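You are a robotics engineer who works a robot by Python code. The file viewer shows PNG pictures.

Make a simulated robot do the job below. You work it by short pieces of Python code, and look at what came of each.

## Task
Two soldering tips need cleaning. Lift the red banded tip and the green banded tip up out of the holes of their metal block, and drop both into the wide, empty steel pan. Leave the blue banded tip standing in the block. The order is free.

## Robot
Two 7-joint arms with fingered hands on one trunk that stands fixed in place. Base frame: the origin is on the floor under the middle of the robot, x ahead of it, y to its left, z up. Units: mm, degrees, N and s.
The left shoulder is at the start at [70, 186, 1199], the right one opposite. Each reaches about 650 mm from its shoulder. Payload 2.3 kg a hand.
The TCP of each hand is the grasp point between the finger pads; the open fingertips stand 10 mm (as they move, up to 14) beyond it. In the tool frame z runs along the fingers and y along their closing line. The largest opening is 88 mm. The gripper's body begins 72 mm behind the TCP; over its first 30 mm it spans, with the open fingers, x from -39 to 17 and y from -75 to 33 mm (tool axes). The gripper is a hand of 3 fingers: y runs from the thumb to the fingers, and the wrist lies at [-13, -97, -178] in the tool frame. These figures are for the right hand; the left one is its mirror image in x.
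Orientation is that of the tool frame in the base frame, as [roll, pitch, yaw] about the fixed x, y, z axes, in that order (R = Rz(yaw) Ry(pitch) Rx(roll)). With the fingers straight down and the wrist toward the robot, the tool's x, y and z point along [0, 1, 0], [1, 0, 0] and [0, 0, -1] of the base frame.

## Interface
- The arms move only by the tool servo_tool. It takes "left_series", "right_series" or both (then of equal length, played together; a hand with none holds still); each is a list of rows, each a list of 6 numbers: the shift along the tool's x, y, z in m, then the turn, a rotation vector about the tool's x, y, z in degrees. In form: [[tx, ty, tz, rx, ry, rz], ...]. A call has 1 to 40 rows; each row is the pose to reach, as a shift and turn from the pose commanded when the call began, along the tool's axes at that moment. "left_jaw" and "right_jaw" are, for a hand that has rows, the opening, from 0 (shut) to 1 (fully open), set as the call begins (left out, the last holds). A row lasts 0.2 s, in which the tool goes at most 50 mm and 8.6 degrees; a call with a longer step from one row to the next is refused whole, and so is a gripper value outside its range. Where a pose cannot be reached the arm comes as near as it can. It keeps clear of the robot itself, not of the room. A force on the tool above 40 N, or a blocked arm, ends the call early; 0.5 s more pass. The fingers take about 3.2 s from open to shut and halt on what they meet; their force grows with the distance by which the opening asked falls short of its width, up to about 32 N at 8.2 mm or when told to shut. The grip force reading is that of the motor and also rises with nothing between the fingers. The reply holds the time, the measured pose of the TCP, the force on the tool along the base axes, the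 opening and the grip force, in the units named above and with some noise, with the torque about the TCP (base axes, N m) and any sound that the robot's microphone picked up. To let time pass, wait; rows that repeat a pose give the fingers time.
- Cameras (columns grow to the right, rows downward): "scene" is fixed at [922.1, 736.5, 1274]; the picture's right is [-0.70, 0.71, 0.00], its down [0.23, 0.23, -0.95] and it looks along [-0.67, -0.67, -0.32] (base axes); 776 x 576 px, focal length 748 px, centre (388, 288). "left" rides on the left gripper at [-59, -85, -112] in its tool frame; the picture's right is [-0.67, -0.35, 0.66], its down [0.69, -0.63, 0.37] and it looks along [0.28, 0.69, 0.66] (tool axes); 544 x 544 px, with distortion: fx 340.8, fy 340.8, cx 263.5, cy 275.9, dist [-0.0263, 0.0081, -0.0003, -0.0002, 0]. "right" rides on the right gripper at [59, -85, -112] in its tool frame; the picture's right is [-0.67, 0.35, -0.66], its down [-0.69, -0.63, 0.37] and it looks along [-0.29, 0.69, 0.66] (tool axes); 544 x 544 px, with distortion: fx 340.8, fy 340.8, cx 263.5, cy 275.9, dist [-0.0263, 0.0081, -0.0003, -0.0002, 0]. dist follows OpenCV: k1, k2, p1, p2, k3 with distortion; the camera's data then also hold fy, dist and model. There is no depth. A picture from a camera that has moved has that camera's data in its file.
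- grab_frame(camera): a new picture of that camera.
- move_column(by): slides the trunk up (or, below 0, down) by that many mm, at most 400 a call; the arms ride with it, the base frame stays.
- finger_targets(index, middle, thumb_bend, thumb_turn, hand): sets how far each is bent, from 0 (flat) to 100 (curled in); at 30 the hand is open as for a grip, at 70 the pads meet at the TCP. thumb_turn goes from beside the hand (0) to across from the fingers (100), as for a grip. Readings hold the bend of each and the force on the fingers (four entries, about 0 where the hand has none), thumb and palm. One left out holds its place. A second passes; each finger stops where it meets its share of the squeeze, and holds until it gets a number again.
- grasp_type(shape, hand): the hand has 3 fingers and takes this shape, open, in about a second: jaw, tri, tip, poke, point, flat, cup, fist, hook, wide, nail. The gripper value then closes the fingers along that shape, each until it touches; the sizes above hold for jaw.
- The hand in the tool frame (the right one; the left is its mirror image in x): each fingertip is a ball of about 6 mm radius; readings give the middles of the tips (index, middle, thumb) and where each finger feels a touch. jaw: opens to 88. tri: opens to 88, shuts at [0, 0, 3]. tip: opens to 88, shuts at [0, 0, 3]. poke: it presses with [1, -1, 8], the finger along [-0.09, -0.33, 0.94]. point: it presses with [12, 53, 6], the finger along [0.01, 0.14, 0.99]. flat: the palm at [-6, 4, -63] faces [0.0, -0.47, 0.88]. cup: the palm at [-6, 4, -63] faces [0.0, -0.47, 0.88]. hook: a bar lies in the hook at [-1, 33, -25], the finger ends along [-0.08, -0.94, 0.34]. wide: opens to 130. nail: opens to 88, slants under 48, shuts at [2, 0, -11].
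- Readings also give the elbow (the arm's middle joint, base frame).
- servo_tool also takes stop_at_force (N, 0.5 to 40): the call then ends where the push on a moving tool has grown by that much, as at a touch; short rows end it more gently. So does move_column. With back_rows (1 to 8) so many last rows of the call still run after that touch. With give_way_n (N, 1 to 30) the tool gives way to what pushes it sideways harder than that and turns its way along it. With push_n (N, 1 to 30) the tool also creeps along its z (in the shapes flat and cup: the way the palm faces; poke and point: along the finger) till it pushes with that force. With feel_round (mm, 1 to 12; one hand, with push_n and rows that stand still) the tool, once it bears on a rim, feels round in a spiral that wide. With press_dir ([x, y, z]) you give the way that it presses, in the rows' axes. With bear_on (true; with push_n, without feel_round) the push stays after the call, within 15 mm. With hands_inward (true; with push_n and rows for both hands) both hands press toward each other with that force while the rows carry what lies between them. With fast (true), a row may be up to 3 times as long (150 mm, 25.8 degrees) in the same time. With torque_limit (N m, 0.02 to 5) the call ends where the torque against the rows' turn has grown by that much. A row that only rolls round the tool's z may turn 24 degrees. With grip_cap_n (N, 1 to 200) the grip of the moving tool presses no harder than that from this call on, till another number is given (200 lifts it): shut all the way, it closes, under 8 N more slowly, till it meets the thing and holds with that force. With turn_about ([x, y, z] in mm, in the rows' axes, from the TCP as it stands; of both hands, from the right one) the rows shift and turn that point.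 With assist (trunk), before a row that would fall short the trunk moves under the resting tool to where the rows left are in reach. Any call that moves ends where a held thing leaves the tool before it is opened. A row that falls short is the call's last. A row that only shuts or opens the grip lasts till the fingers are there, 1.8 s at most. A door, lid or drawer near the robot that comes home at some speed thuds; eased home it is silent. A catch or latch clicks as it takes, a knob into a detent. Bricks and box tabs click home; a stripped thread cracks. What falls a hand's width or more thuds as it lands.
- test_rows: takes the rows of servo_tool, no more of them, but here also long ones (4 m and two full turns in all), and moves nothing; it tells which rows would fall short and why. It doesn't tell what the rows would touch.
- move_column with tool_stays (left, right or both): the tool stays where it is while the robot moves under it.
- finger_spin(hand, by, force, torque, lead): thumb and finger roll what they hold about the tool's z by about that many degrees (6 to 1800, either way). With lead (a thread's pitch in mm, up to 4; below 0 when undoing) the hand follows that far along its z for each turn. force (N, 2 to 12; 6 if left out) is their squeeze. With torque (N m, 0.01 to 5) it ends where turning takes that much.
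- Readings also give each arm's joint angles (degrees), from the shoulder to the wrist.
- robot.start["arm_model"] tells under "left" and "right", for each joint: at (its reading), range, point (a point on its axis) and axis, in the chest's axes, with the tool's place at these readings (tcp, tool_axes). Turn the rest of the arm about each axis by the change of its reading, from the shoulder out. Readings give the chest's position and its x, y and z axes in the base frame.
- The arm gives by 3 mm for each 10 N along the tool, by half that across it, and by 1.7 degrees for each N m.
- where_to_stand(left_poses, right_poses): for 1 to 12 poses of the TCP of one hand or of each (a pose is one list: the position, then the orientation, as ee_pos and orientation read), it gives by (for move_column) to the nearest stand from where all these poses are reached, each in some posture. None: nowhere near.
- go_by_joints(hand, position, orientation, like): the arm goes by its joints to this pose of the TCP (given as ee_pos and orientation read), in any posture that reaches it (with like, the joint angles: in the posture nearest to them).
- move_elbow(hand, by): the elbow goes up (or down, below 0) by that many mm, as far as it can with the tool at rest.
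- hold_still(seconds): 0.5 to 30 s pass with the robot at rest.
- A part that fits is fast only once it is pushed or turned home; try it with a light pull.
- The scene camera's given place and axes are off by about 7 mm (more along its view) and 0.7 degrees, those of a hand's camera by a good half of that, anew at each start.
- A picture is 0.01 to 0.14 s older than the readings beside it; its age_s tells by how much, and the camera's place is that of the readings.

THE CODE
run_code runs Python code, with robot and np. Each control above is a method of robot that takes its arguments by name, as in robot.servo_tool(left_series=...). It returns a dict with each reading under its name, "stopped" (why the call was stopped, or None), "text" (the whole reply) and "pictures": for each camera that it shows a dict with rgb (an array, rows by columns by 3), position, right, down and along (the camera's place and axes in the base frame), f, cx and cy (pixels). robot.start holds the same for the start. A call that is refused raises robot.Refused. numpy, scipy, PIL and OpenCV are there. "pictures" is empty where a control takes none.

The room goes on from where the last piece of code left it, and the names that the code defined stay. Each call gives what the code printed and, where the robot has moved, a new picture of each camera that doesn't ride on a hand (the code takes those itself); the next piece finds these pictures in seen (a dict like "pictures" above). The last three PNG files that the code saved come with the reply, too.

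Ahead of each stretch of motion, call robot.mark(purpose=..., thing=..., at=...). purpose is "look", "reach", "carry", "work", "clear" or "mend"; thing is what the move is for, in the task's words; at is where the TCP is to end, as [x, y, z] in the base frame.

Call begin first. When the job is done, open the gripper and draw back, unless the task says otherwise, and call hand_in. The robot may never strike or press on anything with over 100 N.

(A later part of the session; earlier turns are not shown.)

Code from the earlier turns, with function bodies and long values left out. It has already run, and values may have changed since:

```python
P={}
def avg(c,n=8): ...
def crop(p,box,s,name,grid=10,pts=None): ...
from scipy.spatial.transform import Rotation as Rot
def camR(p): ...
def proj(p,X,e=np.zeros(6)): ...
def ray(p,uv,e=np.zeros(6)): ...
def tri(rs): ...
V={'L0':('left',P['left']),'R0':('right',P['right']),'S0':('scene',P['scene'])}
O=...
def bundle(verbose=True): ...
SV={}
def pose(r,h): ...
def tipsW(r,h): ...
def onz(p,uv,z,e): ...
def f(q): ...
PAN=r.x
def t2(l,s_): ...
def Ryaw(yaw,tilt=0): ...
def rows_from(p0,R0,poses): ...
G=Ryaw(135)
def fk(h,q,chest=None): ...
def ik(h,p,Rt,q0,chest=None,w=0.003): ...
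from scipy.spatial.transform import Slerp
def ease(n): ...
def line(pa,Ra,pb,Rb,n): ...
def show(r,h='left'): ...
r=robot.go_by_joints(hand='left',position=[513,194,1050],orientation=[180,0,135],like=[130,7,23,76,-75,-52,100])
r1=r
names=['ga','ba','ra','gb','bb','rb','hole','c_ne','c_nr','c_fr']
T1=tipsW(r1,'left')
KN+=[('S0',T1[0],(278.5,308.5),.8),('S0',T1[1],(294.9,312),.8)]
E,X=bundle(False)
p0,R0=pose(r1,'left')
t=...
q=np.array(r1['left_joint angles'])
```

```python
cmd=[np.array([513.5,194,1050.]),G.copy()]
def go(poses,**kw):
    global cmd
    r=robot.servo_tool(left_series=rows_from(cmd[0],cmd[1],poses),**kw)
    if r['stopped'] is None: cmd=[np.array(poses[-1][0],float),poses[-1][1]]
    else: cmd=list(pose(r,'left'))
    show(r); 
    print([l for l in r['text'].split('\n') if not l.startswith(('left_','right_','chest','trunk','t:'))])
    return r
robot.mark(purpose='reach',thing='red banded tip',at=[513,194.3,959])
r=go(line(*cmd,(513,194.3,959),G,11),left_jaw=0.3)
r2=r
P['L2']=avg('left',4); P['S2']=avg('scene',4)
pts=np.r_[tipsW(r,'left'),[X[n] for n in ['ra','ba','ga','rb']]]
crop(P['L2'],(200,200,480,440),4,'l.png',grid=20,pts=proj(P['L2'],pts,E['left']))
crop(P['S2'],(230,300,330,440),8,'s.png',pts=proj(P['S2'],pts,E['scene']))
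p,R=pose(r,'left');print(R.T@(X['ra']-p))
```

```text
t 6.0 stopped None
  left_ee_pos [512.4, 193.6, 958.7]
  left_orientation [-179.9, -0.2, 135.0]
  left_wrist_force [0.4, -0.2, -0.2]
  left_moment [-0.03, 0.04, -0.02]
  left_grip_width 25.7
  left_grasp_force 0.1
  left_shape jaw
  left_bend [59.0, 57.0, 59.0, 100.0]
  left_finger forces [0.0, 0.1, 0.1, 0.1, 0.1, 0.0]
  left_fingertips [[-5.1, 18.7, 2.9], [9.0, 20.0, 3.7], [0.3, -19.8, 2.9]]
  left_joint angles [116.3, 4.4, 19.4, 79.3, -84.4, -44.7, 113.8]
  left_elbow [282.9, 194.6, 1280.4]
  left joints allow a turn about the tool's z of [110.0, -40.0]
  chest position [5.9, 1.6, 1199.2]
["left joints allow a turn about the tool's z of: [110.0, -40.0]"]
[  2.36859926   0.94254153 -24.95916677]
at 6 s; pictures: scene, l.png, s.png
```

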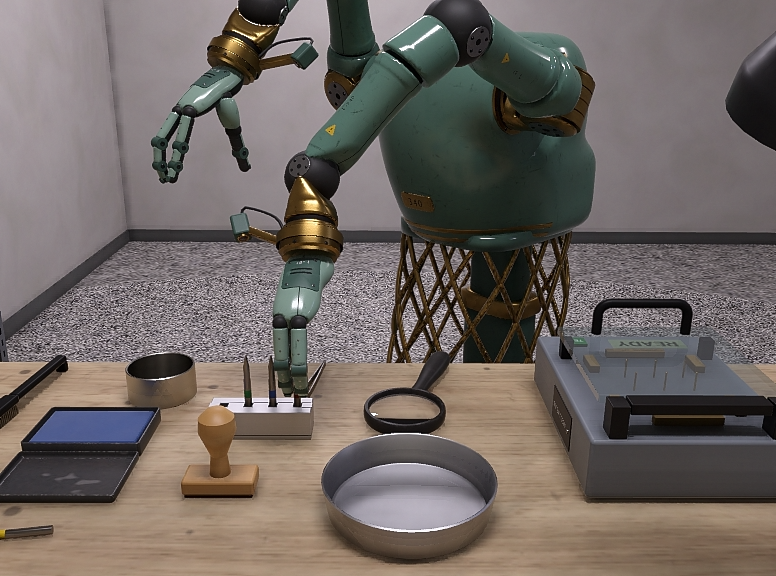

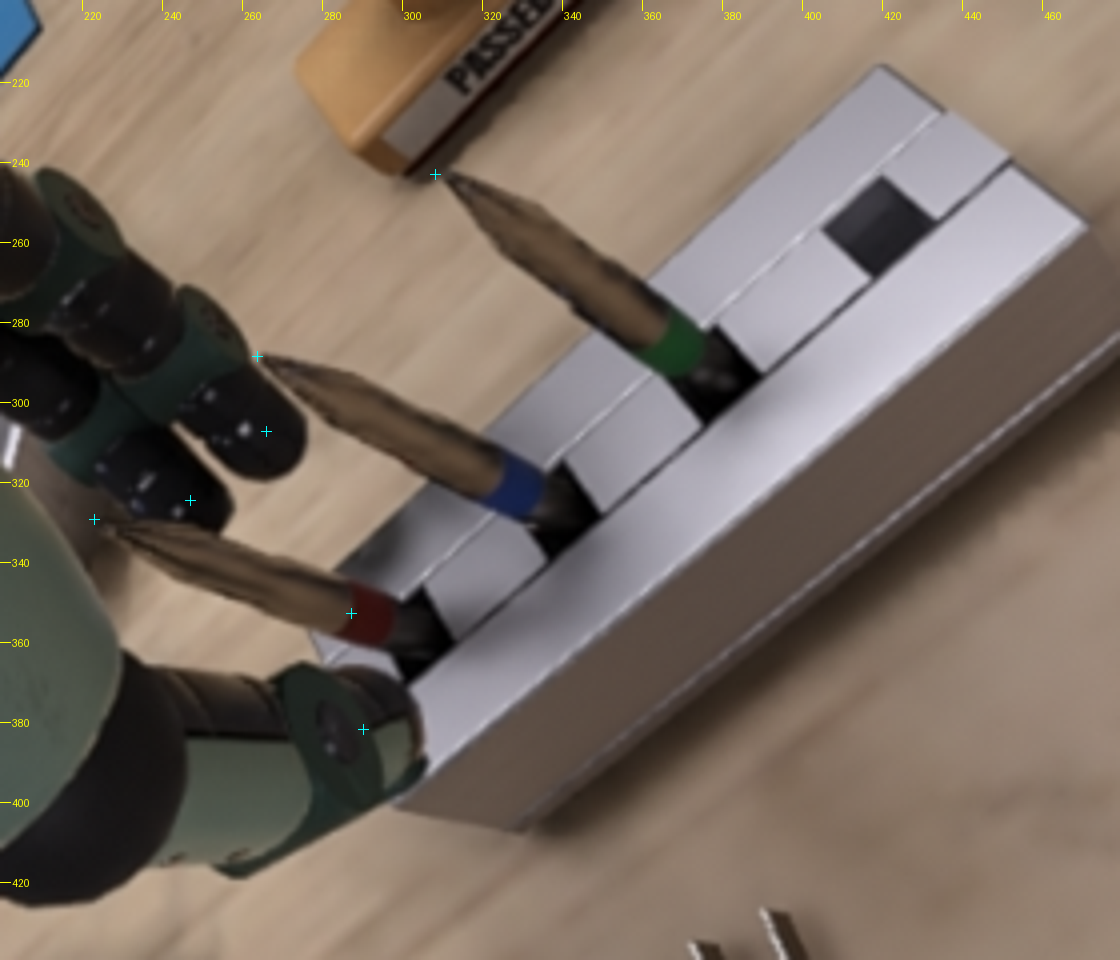

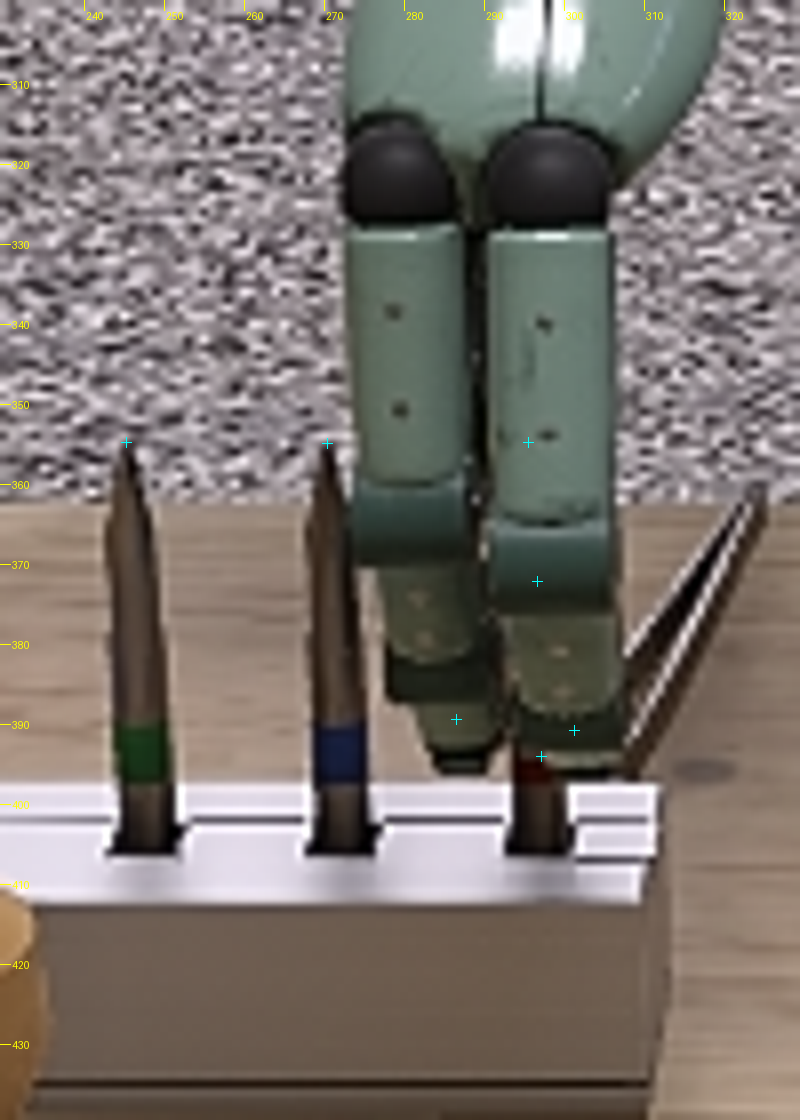

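```python
r=go([(cmd[0],cmd[1])],left_jaw=0.0,grip_cap_n=8)
P['L3']=avg('left',4); P['S3']=avg('scene',4)
pts=np.r_[tipsW(r,'left'),[X[n] for n in ['ra','ba','ga','rb']]]
crop(P['L3'],(200,200,480,440),4,'l.png',grid=20,pts=proj(P['L3'],pts,E['left']))
crop(P['S3'],(230,300,330,440),8,'s.png',pts=proj(P['S3'],pts,E['scene']))
```

```text
t 7.5 stopped None
  left_ee_pos [512.5, 193.7, 958.8]
  left_orientation [-179.9, -0.2, 135.0]
  left_wrist_force [0.4, 0.3, -0.2]
  left_mean force [0.14, 0.11, 0.15]
  left_moment [-0.02, 0.03, 0.02]
  left_grip_width 0.0
  left_grasp_force 7.9
  left_shape jaw
  left_bend [71.0, 70.0, 71.0, 100.0]
  left_finger forces [2.6, 2.8, 0.1, 0.0, 3.5, 0.0]
  left_fingertips [[-6.0, 4.5, 2.8], [9.3, 4.7, 3.6], [0.1, -6.2, 2.6]]
  left_touch [[-1.2, 3.1, 3.4], [4.6, 3.8, 2.8], [0.8, -0.4, 2.4]]
  left_joint angles [116.3, 4.5, 19.4, 79.3, -84.4, -44.7, 113.8]
  left_elbow [282.9, 194.6, 1280.4]
  left joints allow a turn about the tool's z of [110.0, -40.0]
  chest position [5.8, 1.7, 1199.1]
["left joints allow a turn about the tool's z of: [110.0, -40.0]"]
at 8 s; pictures: scene, l.png, s.png
```

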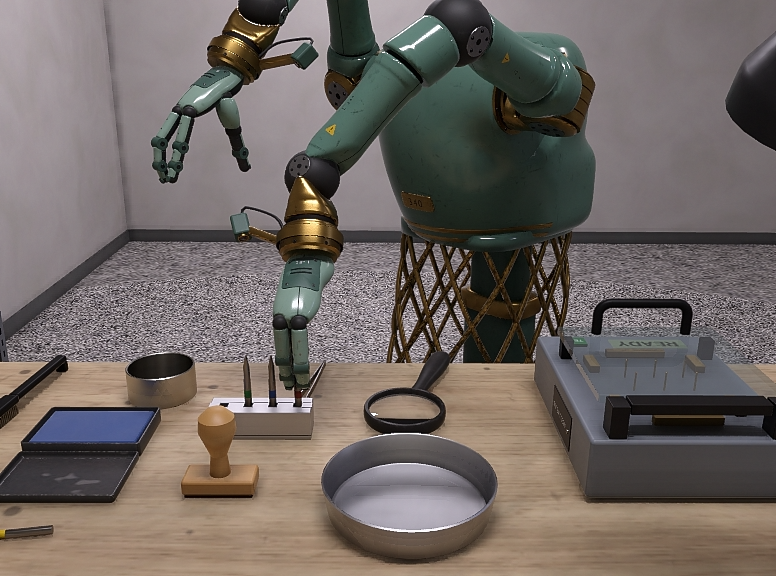

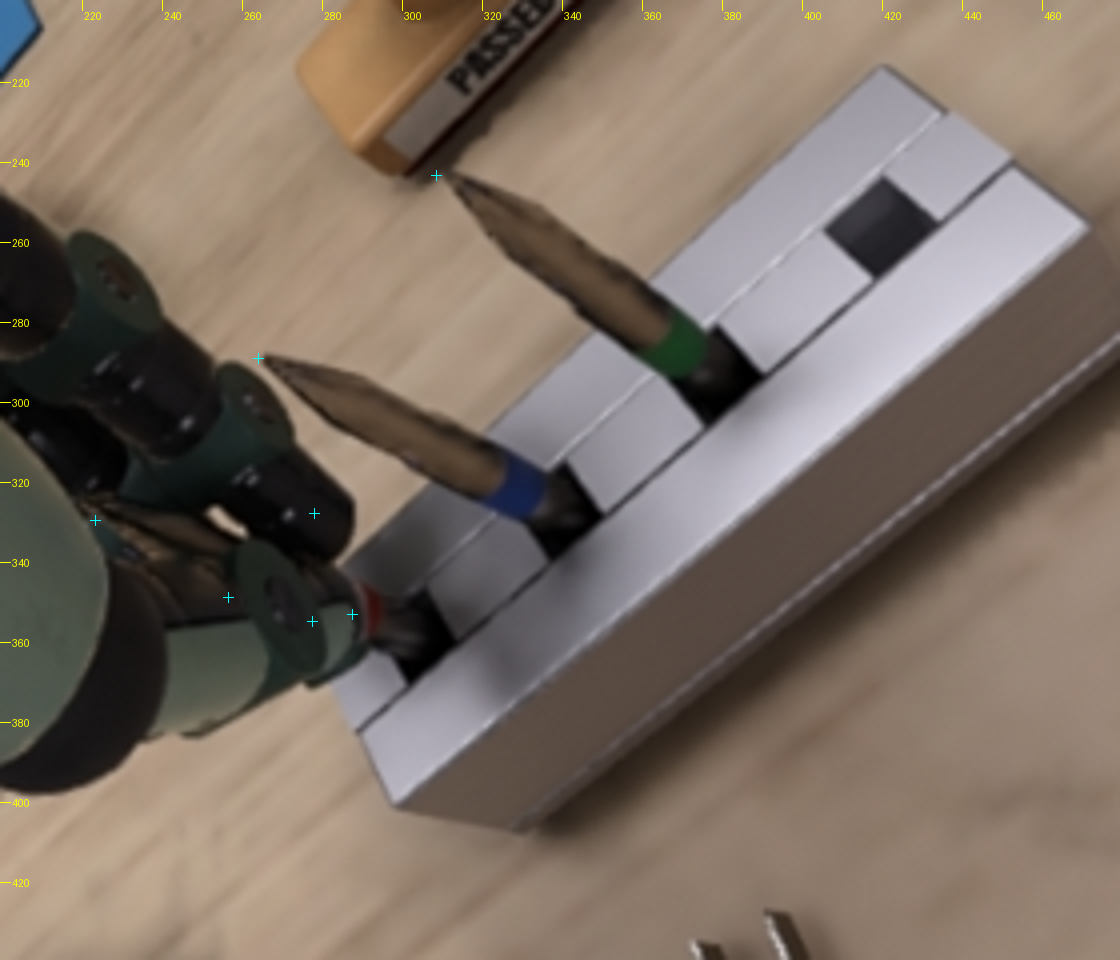

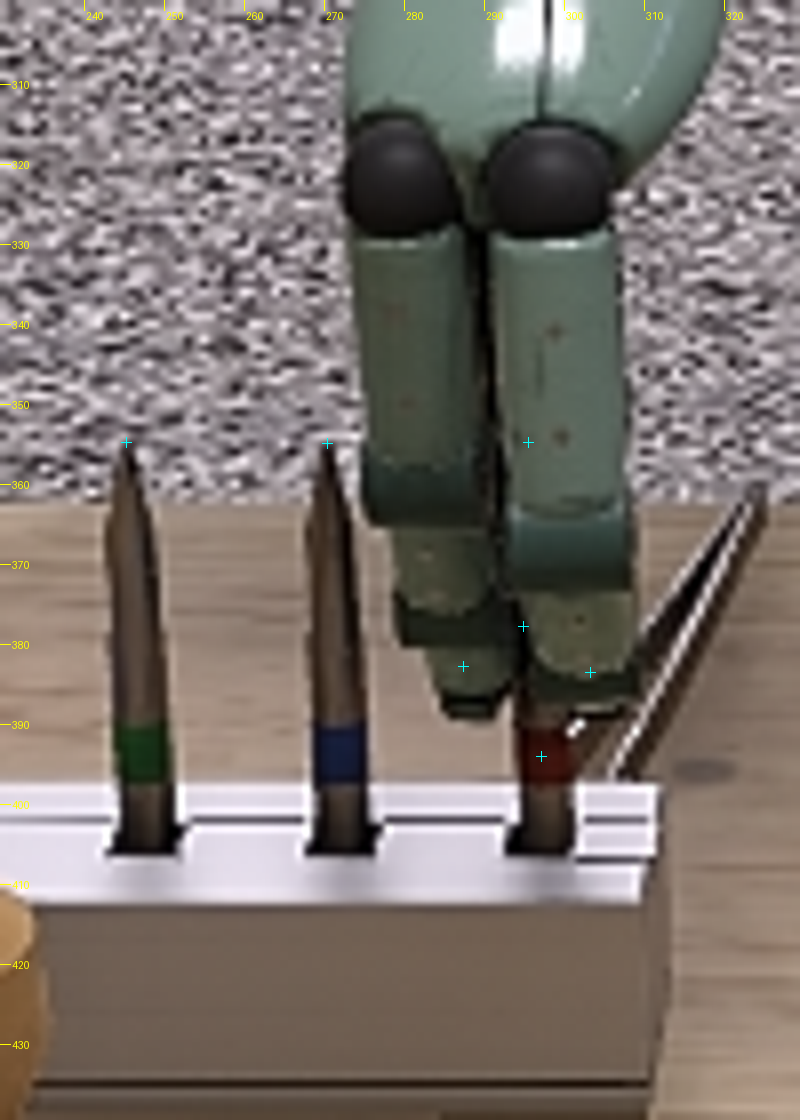

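```python
robot.mark(purpose='carry',thing='red banded tip',at=[534,368,958])
r=go(line(*cmd,cmd[0]+[0,0,52],G,7),stop_at_force=6)
r4=r
P['L4']=avg('left',4); P['S4']=avg('scene',4)
p,R=pose(r,'left')
pts=np.r_[tipsW(r,'left'),[p+R@[1.7,2.6,55]]]
crop(P['L4'],(200,200,520,440),4,'l.png',grid=20,pts=proj(P['L4'],pts,E['left']))
crop(P['S4'],(230,280,330,420),8,'s.png',pts=proj(P['S4'],pts,E['scene']))
```

```text
t 10.1 stopped None
  left_ee_pos [512.2, 194.3, 1009.1]
  left_orientation [-179.9, -0.2, 135.0]
  left_wrist_force [-0.6, 0.1, -0.2]
  left_moment [0.0, 0.0, -0.04]
  left_grip_width 0.0
  left_grasp_force 5.6
  left_shape jaw
  left_bend [71.0, 71.0, 70.0, 100.0]
  left_finger forces [0.2, 2.3, 0.0, 0.1, 0.1, 0.0]
  left_fingertips [[-5.1, 1.8, 3.5], [8.8, 4.3, 3.8], [-0.1, -1.8, 0.8]]
  left_touch [None, [5.9, 6.4, 1.0], None]
  left_joint angles [125.0, 6.5, 21.7, 82.1, -78.6, -48.8, 106.2]
  left_elbow [268.6, 203.9, 1314.5]
  left joints allow a turn about the tool's z of [50.0, -40.0]
  chest position [5.7, 1.8, 1199.2]
["left joints allow a turn about the tool's z of: [50.0, -40.0]"]
at 10 s; pictures: scene, l.png, s.png
```

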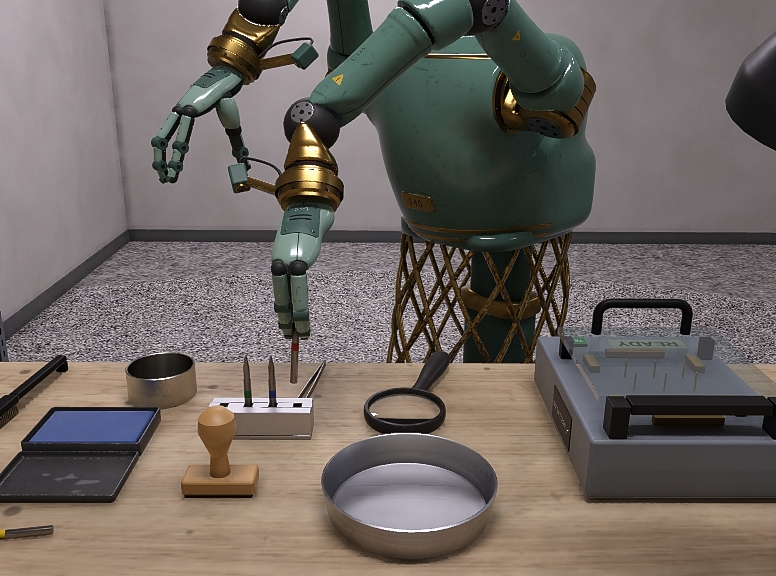

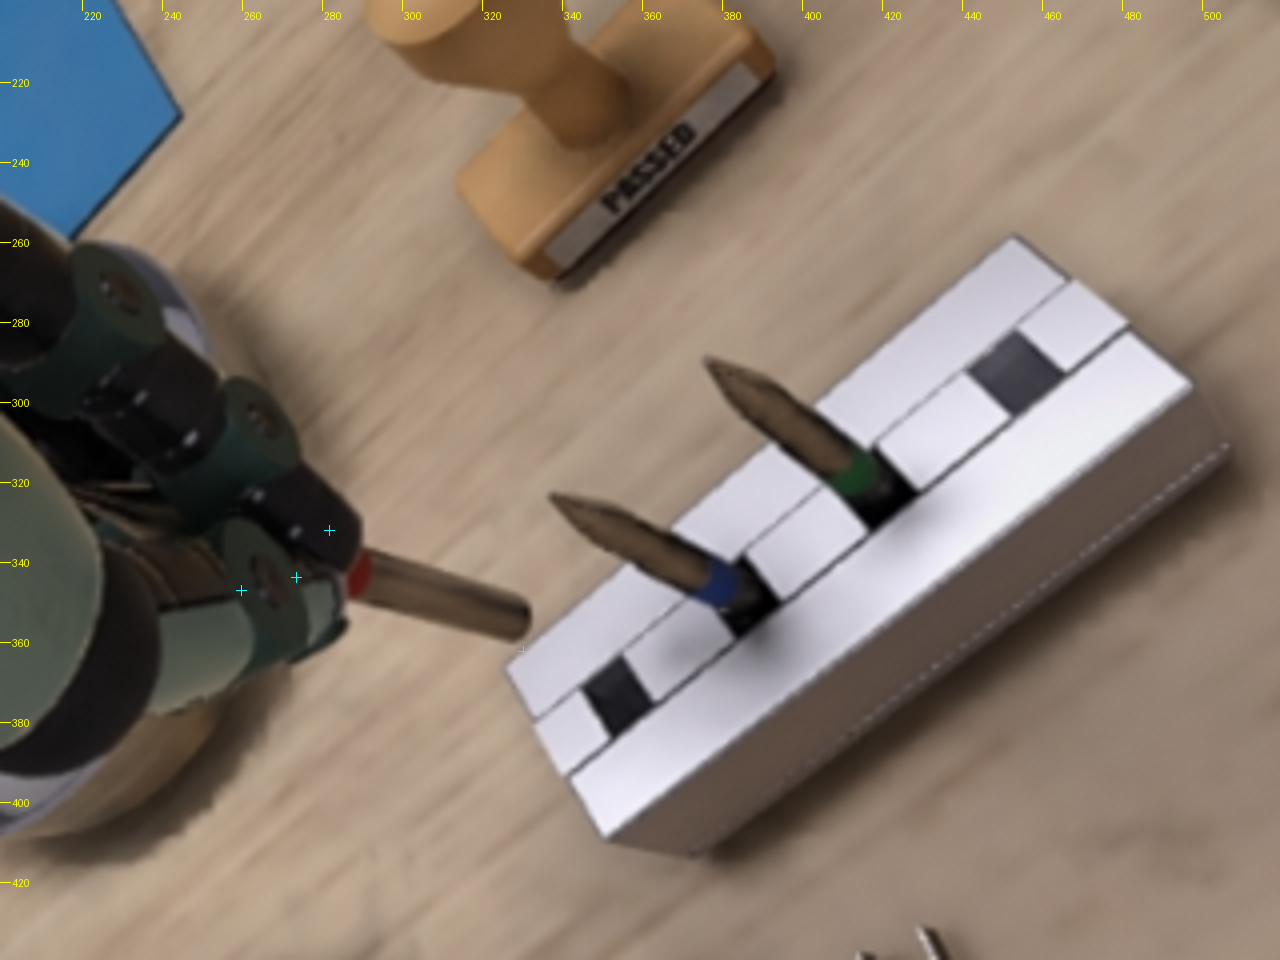

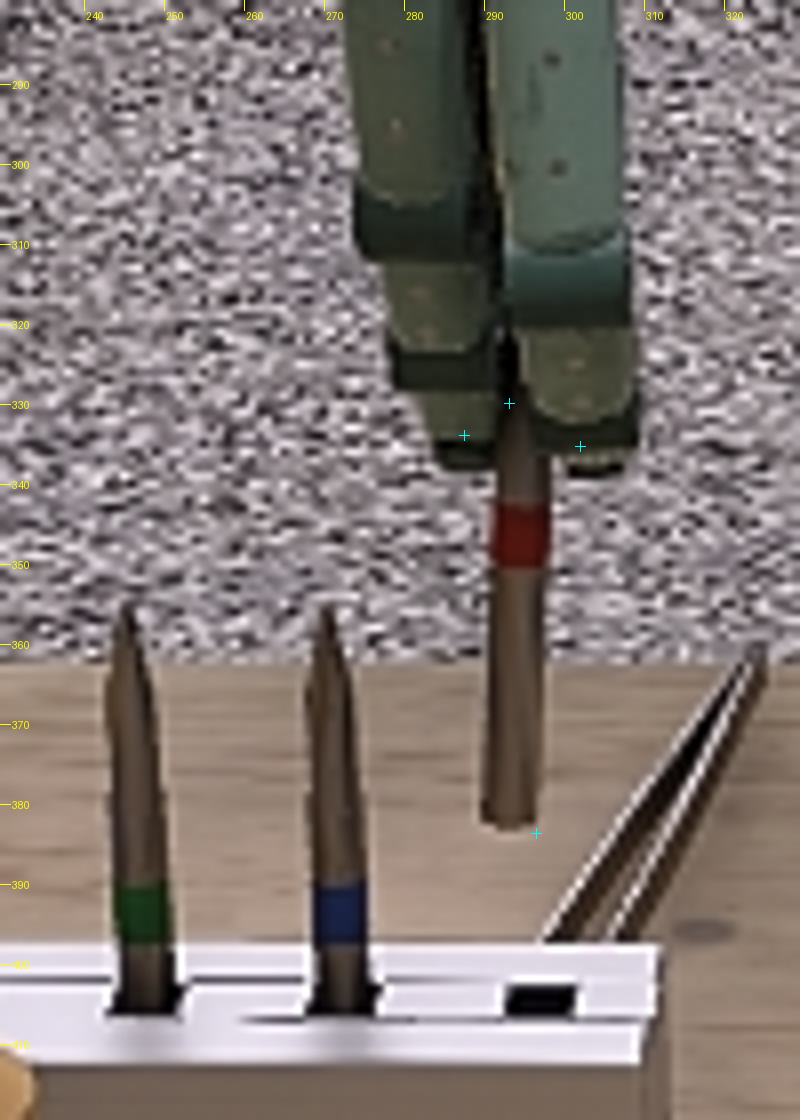

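```python
r=robot.hold_still(seconds=0.5); show(r)
P['L5']=avg('left',2); P['S5']=avg('scene',2)
p,R=pose(r,'left')
pts=np.r_[tipsW(r,'left'),[p+R@[1.7,2.6,55]]]
crop(P['L5'],(200,260,360,400),7,'l.png',grid=20,pts=proj(P['L5'],pts,E['left']))
crop(P['S5'],(230,280,330,420),8,'s.png',pts=proj(P['S5'],pts,E['scene']))
b=tri([ray(P['L4'],(328,354.5),E['left']),ray(P['S4'],(293,381.8),E['scene'])]); print(b,R.T@(b-p))
```

```text
t 10.6 stopped None
  left_ee_pos [512.4, 194.4, 1008.9]
  left_orientation [-179.9, -0.2, 135.0]
  left_wrist_force [-0.7, -0.2, -0.2]
  left_mean force [-0.28, 0.09, -0.22]
  left_moment [0.0, 0.02, 0.0]
  left_grip_width 0.0
  left_grasp_force 5.8
  left_shape jaw
  left_bend [71.0, 71.0, 70.0, 100.0]
  left_finger forces [0.2, 2.5, 0.0, 0.1, 0.0, 0.0]
  left_fingertips [[-5.1, 1.8, 3.5], [8.8, 4.3, 3.8], [-0.1, -1.8, 0.8]]
  left_touch [None, [5.5, 5.3, 1.2], None]
  left_joint angles [124.9, 6.4, 21.6, 82.0, -78.6, -48.8, 106.2]
  left_elbow [268.6, 203.9, 1314.5]
  chest position [5.9, 1.8, 1199.2]
[516.54045277 197.44253356 957.57379062] [-0.9555033   5.16870642 51.3142438 ]
at 11 s; pictures: scene, l.png, s.png
```

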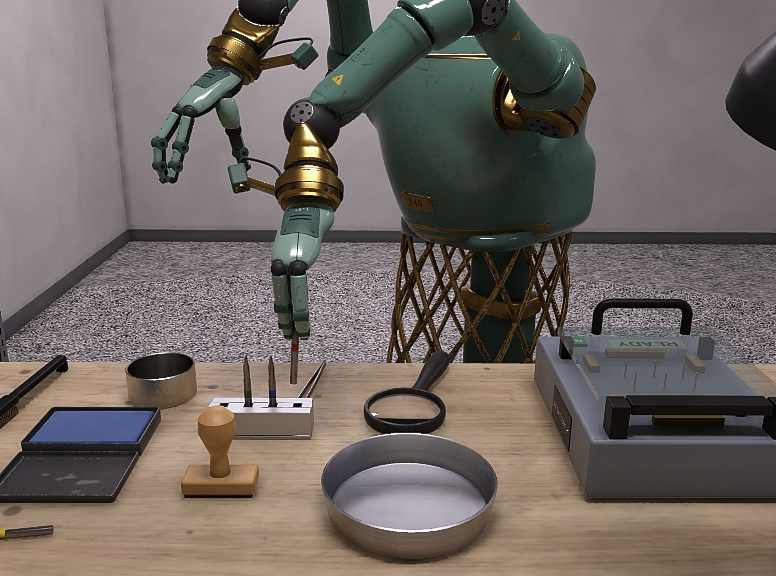

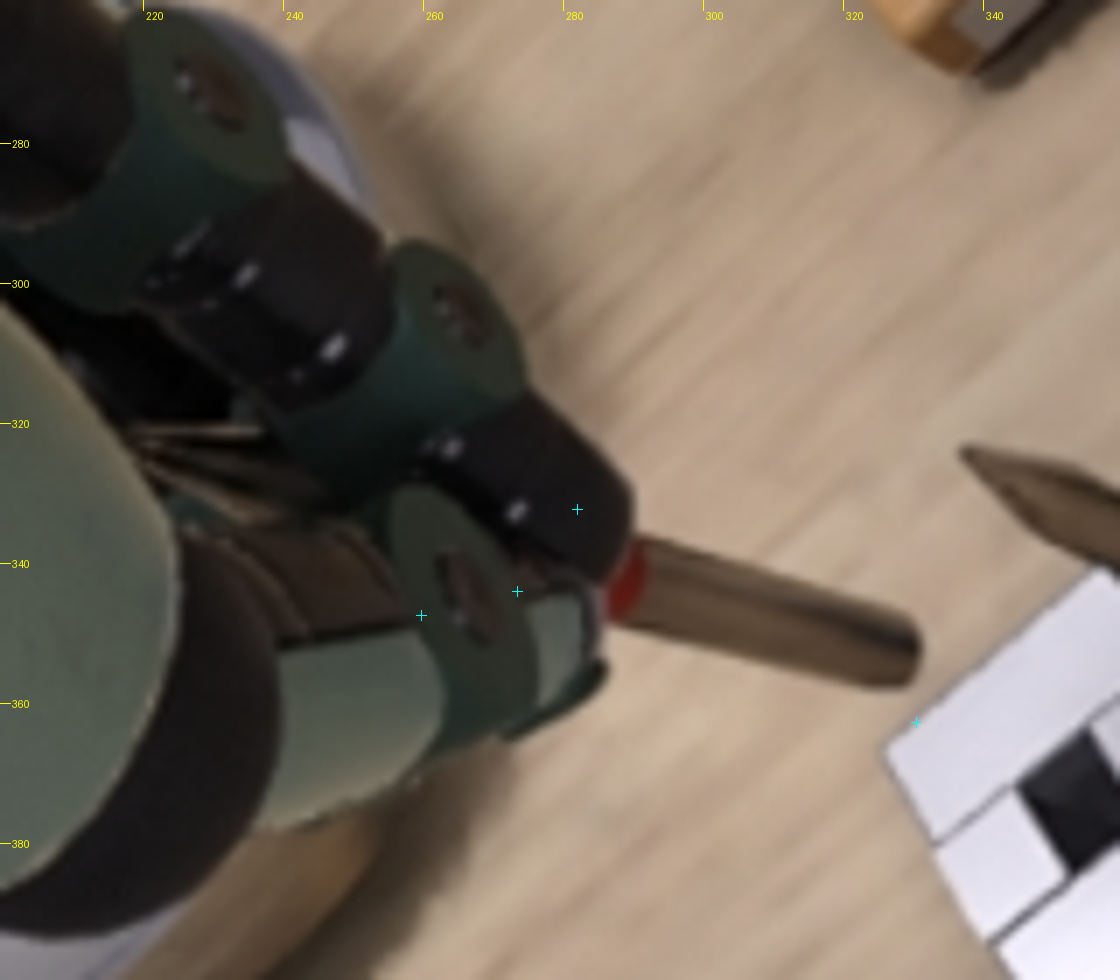

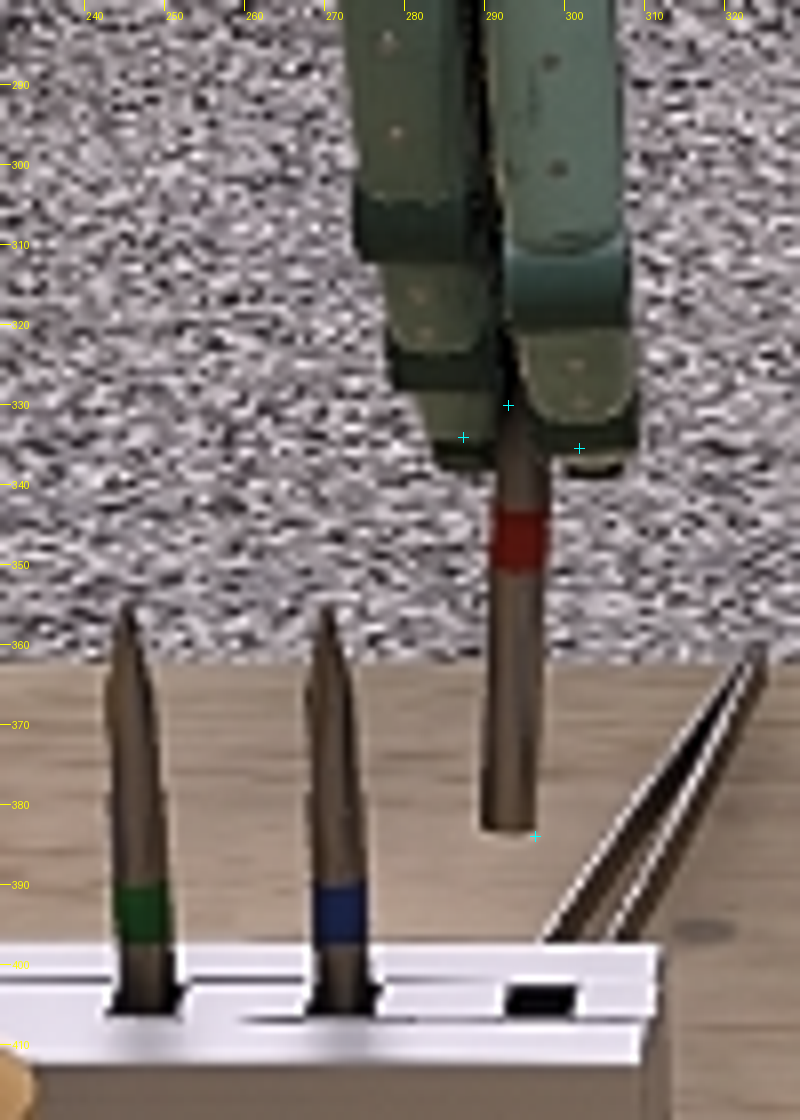

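```python
def bez(ctrl,Ra,Rb,n,ra=0.0,rb=1.0):
    from math import comb
    C=np.array(ctrl,float); k=len(C)-1; tt=np.linspace(0,1,400)
    B=sum(comb(k,i)*((1-tt)**(k-i)*tt**i)[:,None]*C[i] for i in range(k+1))
    L=np.r_[0,np.cumsum(np.linalg.norm(np.diff(B,axis=0),axis=1))]; L/=L[-1]
    sl=Slerp([0,1],Rot.from_matrix([Ra,Rb])); out=[]
    for i,u in enumerate(ease(n)):
        w=np.clip(((i+1)/n-ra)/(rb-ra),0,1); w=w*w*(3-2*w)
        out.append((np.array([np.interp(u,L,B[:,j]) for j in range(3)]),sl(w).as_matrix()))
    return out
Rp=Ryaw(135,-20)
butt=np.r_[PAN[:2],908]-30*G[:,0]+12*G[:,1]
pe=butt-Rp@[-1,5,52]; print(pe)
path=bez([cmd[0],[pe[0],pe[1]-25,1018],[pe[0],pe[1],1008],pe],G,Rp,18,0.5,1.0)
print([ (p+R@[-1,5,52]).round(0).tolist() for p,R in path])
t=robot.test_rows(left_series=rows_from(*cmd,path)); print(t['text'])
if 'every row' in t['text']:
    robot.mark(purpose='carry',thing='red banded tip',at=pe.round(0).tolist())
    r=go(path)
    P['L6']=avg('left',2); P['S6']=avg('scene',2)
    crop(P['L6'],(0,0,544,544),2,'l.png',grid=50)
    crop(P['S6'],(310,380,510,570),5,'s.png')
```

```text
[539.8721963  356.63768021 956.52199614]
[[518.0, 199.0, 959.0], [518.0, 203.0, 959.0], [520.0, 210.0, 960.0], [522.0, 220.0, 960.0], [524.0, 232.0, 960.0], [527.0, 246.0, 961.0], [529.0, 261.0, 961.0], [532.0, 278.0, 961.0], [535.0, 294.0, 960.0], [538.0, 311.0, 958.0], [542.0, 326.0, 955.0], [546.0, 338.0, 948.0], [549.0, 346.0, 939.0], [551.0, 349.0, 929.0], [553.0, 349.0, 920.0], [555.0, 348.0, 913.0], [556.0, 347.0, 909.0], [557.0, 347.0, 908.0]]
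every row is in reach
left fingertips at the last pose, as now bent (base frame): [[545.0, 354.0, 955.0], [537.0, 365.0, 951.0], [538.0, 355.0, 956.0]]
t 14.7 stopped None
  left_ee_pos [541.7, 358.0, 955.9]
  left_orientation [-179.9, 20.0, 135.0]
  left_wrist_force [0.1, 0.3, -0.8]
  left_moment [0.01, 0.01, 0.01]
  left_grip_width 0.0
  left_grasp_force 3.5
  left_shape jaw
  left_bend [70.0, 71.0, 72.0, 100.0]
  left_finger forces [0.3, 0.0, 0.1, 0.1, 0.0, 0.1]
  left_fingertips [[-6.1, 3.4, 3.4], [9.4, 3.2, 3.5], [1.4, -3.2, 0.6]]
  left_touch [[-0.8, 7.6, -7.8], None, None]
  left_joint angles [113.8, 36.4, 12.6, 70.7, -98.9, -13.6, 106.6]
  left_elbow [248.2, 315.3, 1253.5]
  left joints allow a turn about the tool's z of [60.0, -50.0]
  chest position [6.6, 3.0, 1198.8]
["left joints allow a turn about the tool's z of: [60.0, -50.0]"]
at 15 s; pictures: scene, l.png, s.png
```

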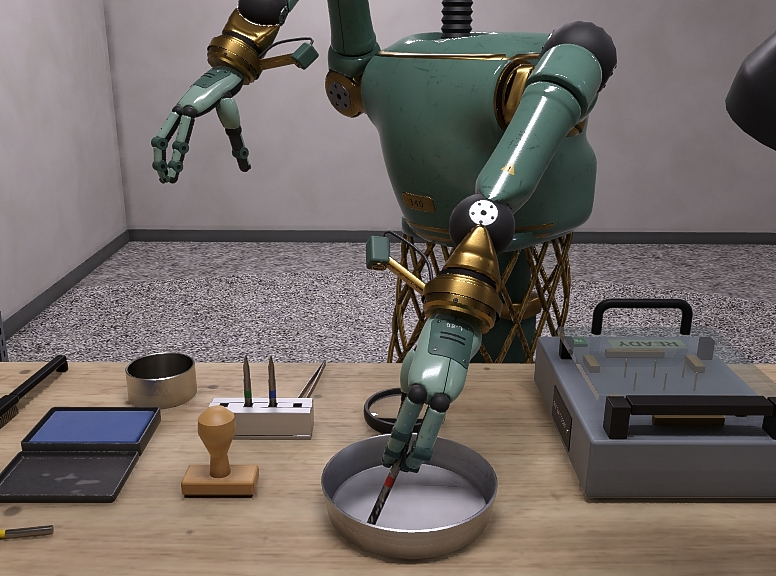

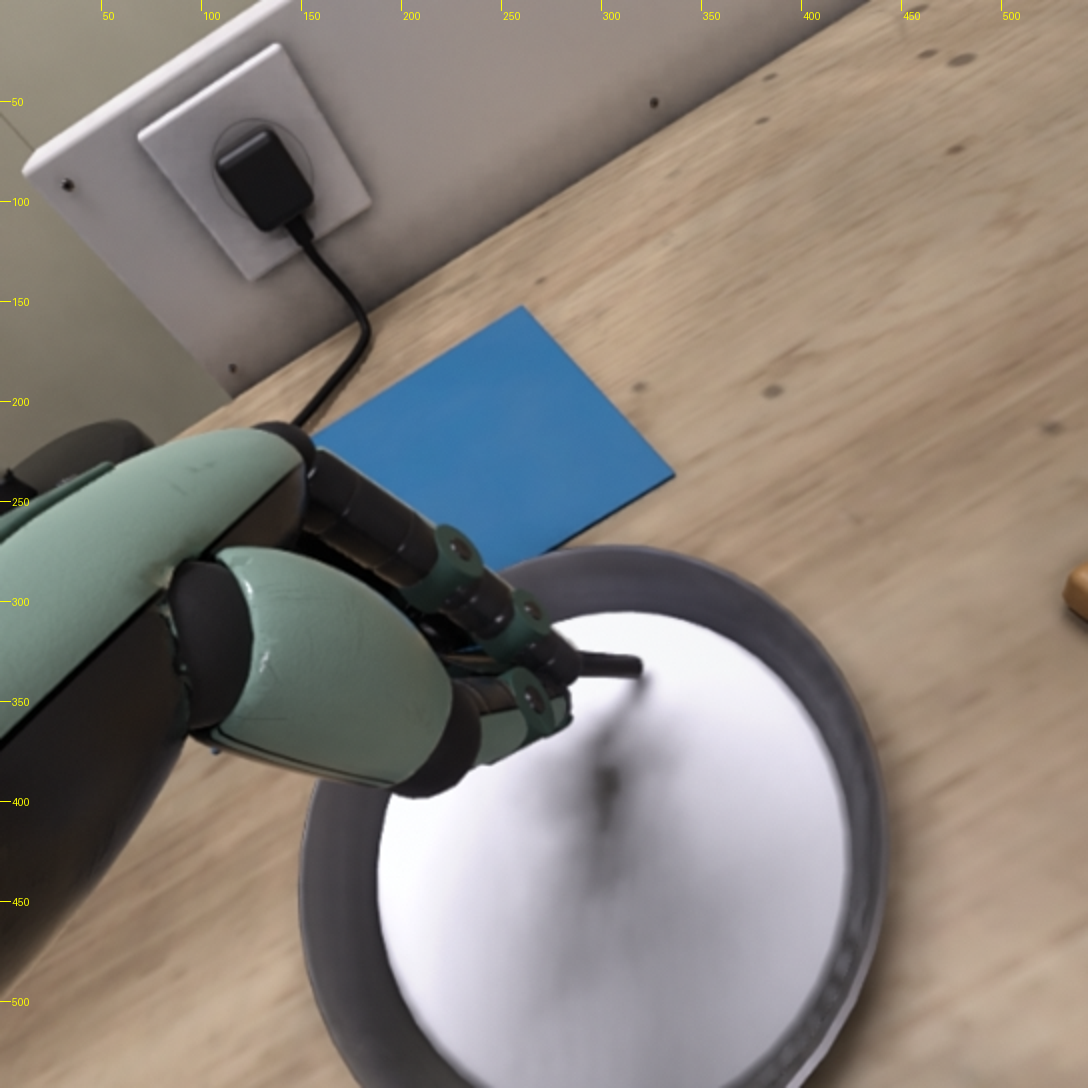

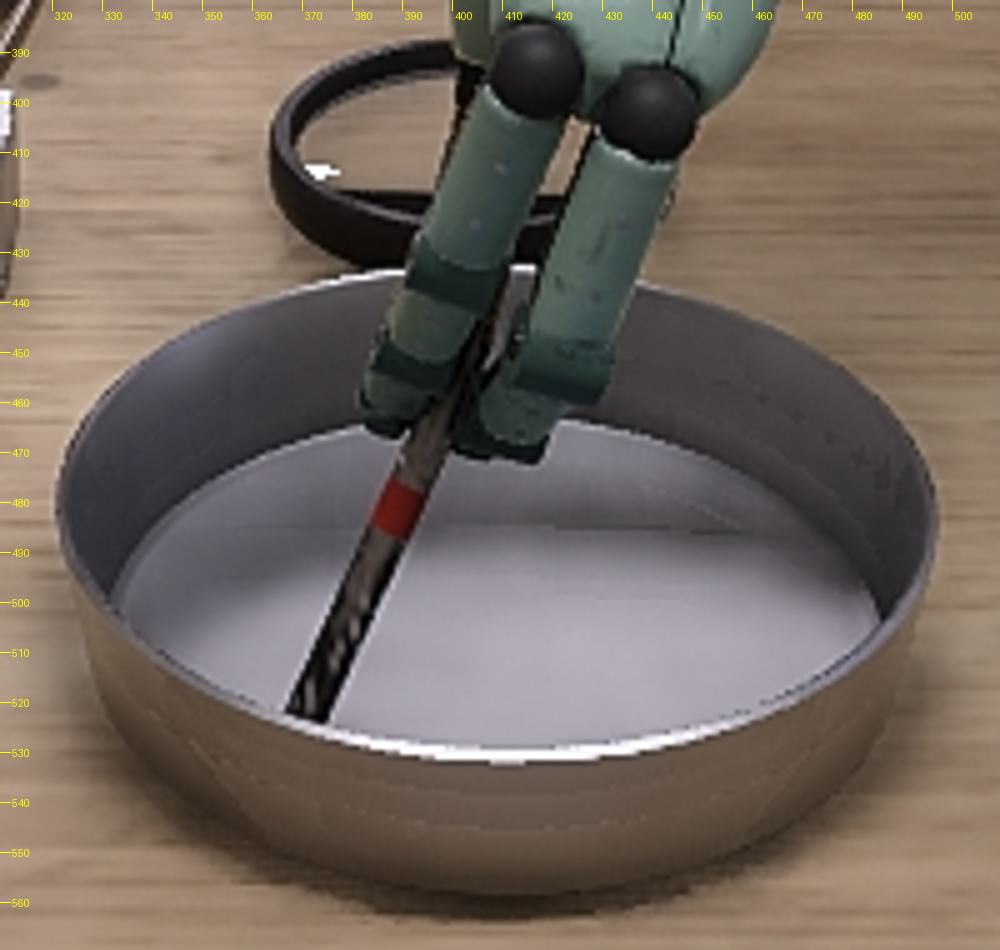

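```python
pe2=cmd[0]-14*G[:,1]
robot.mark(purpose='clear',thing='red banded tip',at=pe2.round(0).tolist())
r=go(line(*cmd,pe2,cmd[1],6),left_jaw=0.35)
P['L7']=avg('left',2); P['S7']=avg('scene',2)
crop(P['L7'],(0,0,544,544),2,'l.png',grid=50)
crop(P['S7'],(310,380,510,570),5,'s.png')
```

```text
t 18.4 stopped None
  left_ee_pos [529.9, 346.9, 956.6]
  left_orientation [-179.9, 20.0, 135.0]
  left_wrist_force [-0.3, 0.3, 0.1]
  left_moment [0.0, -0.04, 0.0]
  left_grip_width 30.1
  left_grasp_force 0.0
  left_shape jaw
  left_bend [56.0, 56.0, 57.0, 100.0]
  left_finger forces [2.0, 2.1, 0.0, 0.1, 0.1, 0.1]
  left_fingertips [[-5.5, 21.2, 2.8], [9.4, 21.0, 2.6], [0.3, -21.6, 2.7]]
  left_touch [[-1.4, 27.6, -2.5], [5.3, 27.6, -2.8], None]
  left_joint angles [116.5, 39.1, 14.8, 78.3, -114.9, -18.1, 120.0]
  left_elbow [238.6, 326.1, 1259.8]
  left joints allow a turn about the tool's z of [70.0, -60.0]
  chest position [6.5, 2.9, 1198.8]
["left joints allow a turn about the tool's z of: [70.0, -60.0]"]
at 19 s; pictures: scene, l.png, s.png
```

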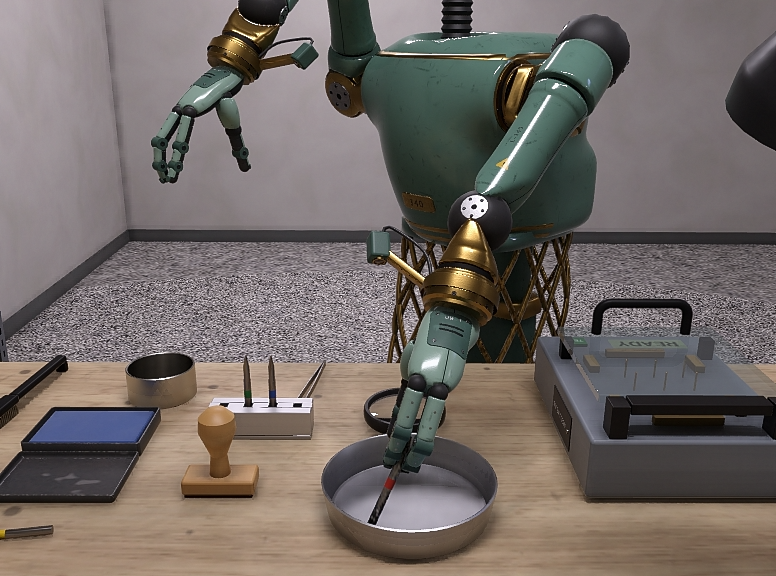

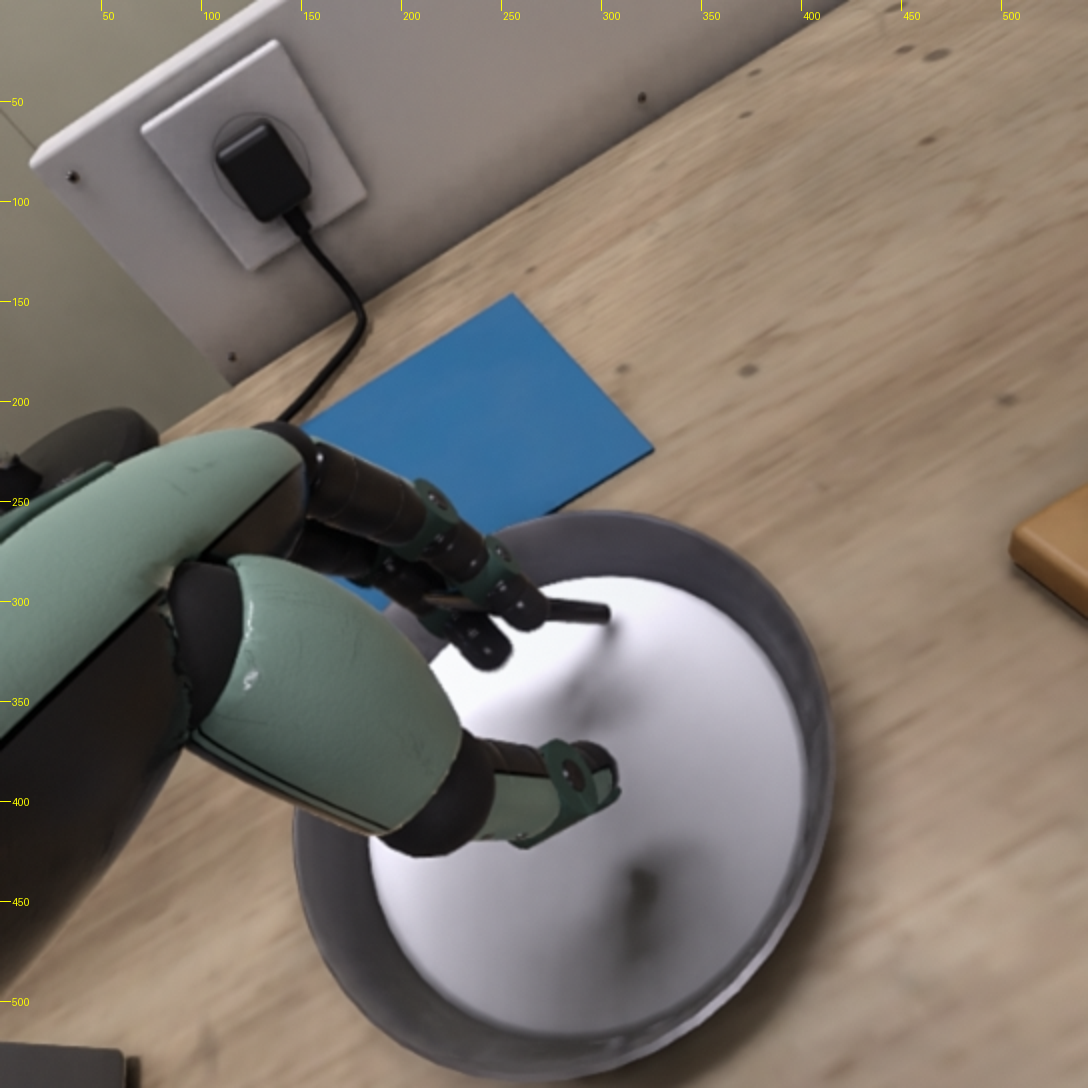

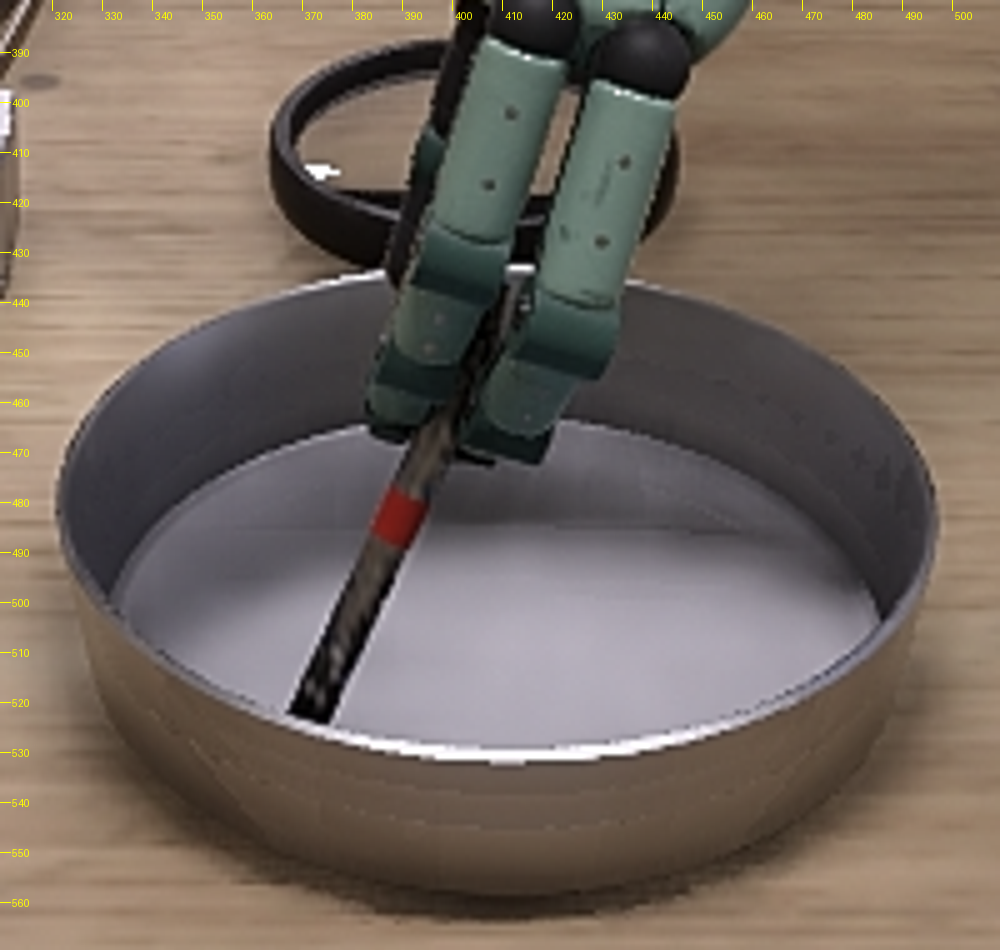

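```python
robot.mark(purpose='mend',thing='red banded tip',at=pe2.round(0).tolist())
r=robot.finger_targets(index=64,middle=33,hand='left'); show(r)
print([l for l in r['text'].split('\n') if not l.startswith(('left_','right_','chest','trunk','t:'))])
P['L8']=avg('left',2); P['S8']=avg('scene',2)
crop(P['L8'],(0,0,544,544),2,'l.png',grid=50)
crop(P['S8'],(310,380,510,570),5,'s.png')
```

```text
t 20.0 stopped None
  left_ee_pos [529.6, 346.7, 956.5]
  left_orientation [-179.9, 20.0, 135.0]
  left_wrist_force [-0.8, 0.3, 0.5]
  left_mean force [-0.13, 0.05, -0.03]
  left_moment [-0.02, 0.01, 0.01]
  left_grip_width 26.8
  left_grasp_force 0.0
  left_shape fingers
  left_bend [57.0, 39.0, 56.0, 100.0]
  left_finger forces [0.0, 0.0, 0.0, 0.1, 0.0, 0.1]
  left_fingertips [[-5.8, 19.7, 4.1], [9.2, 39.6, 5.0], [0.3, -21.6, 2.7]]
  left_joint angles [116.5, 39.2, 14.9, 78.4, -115.1, -18.3, 120.2]
  left_elbow [238.6, 326.1, 1259.8]
  chest position [6.5, 2.9, 1198.8]
[]
at 21 s; pictures: scene, l.png, s.png
```

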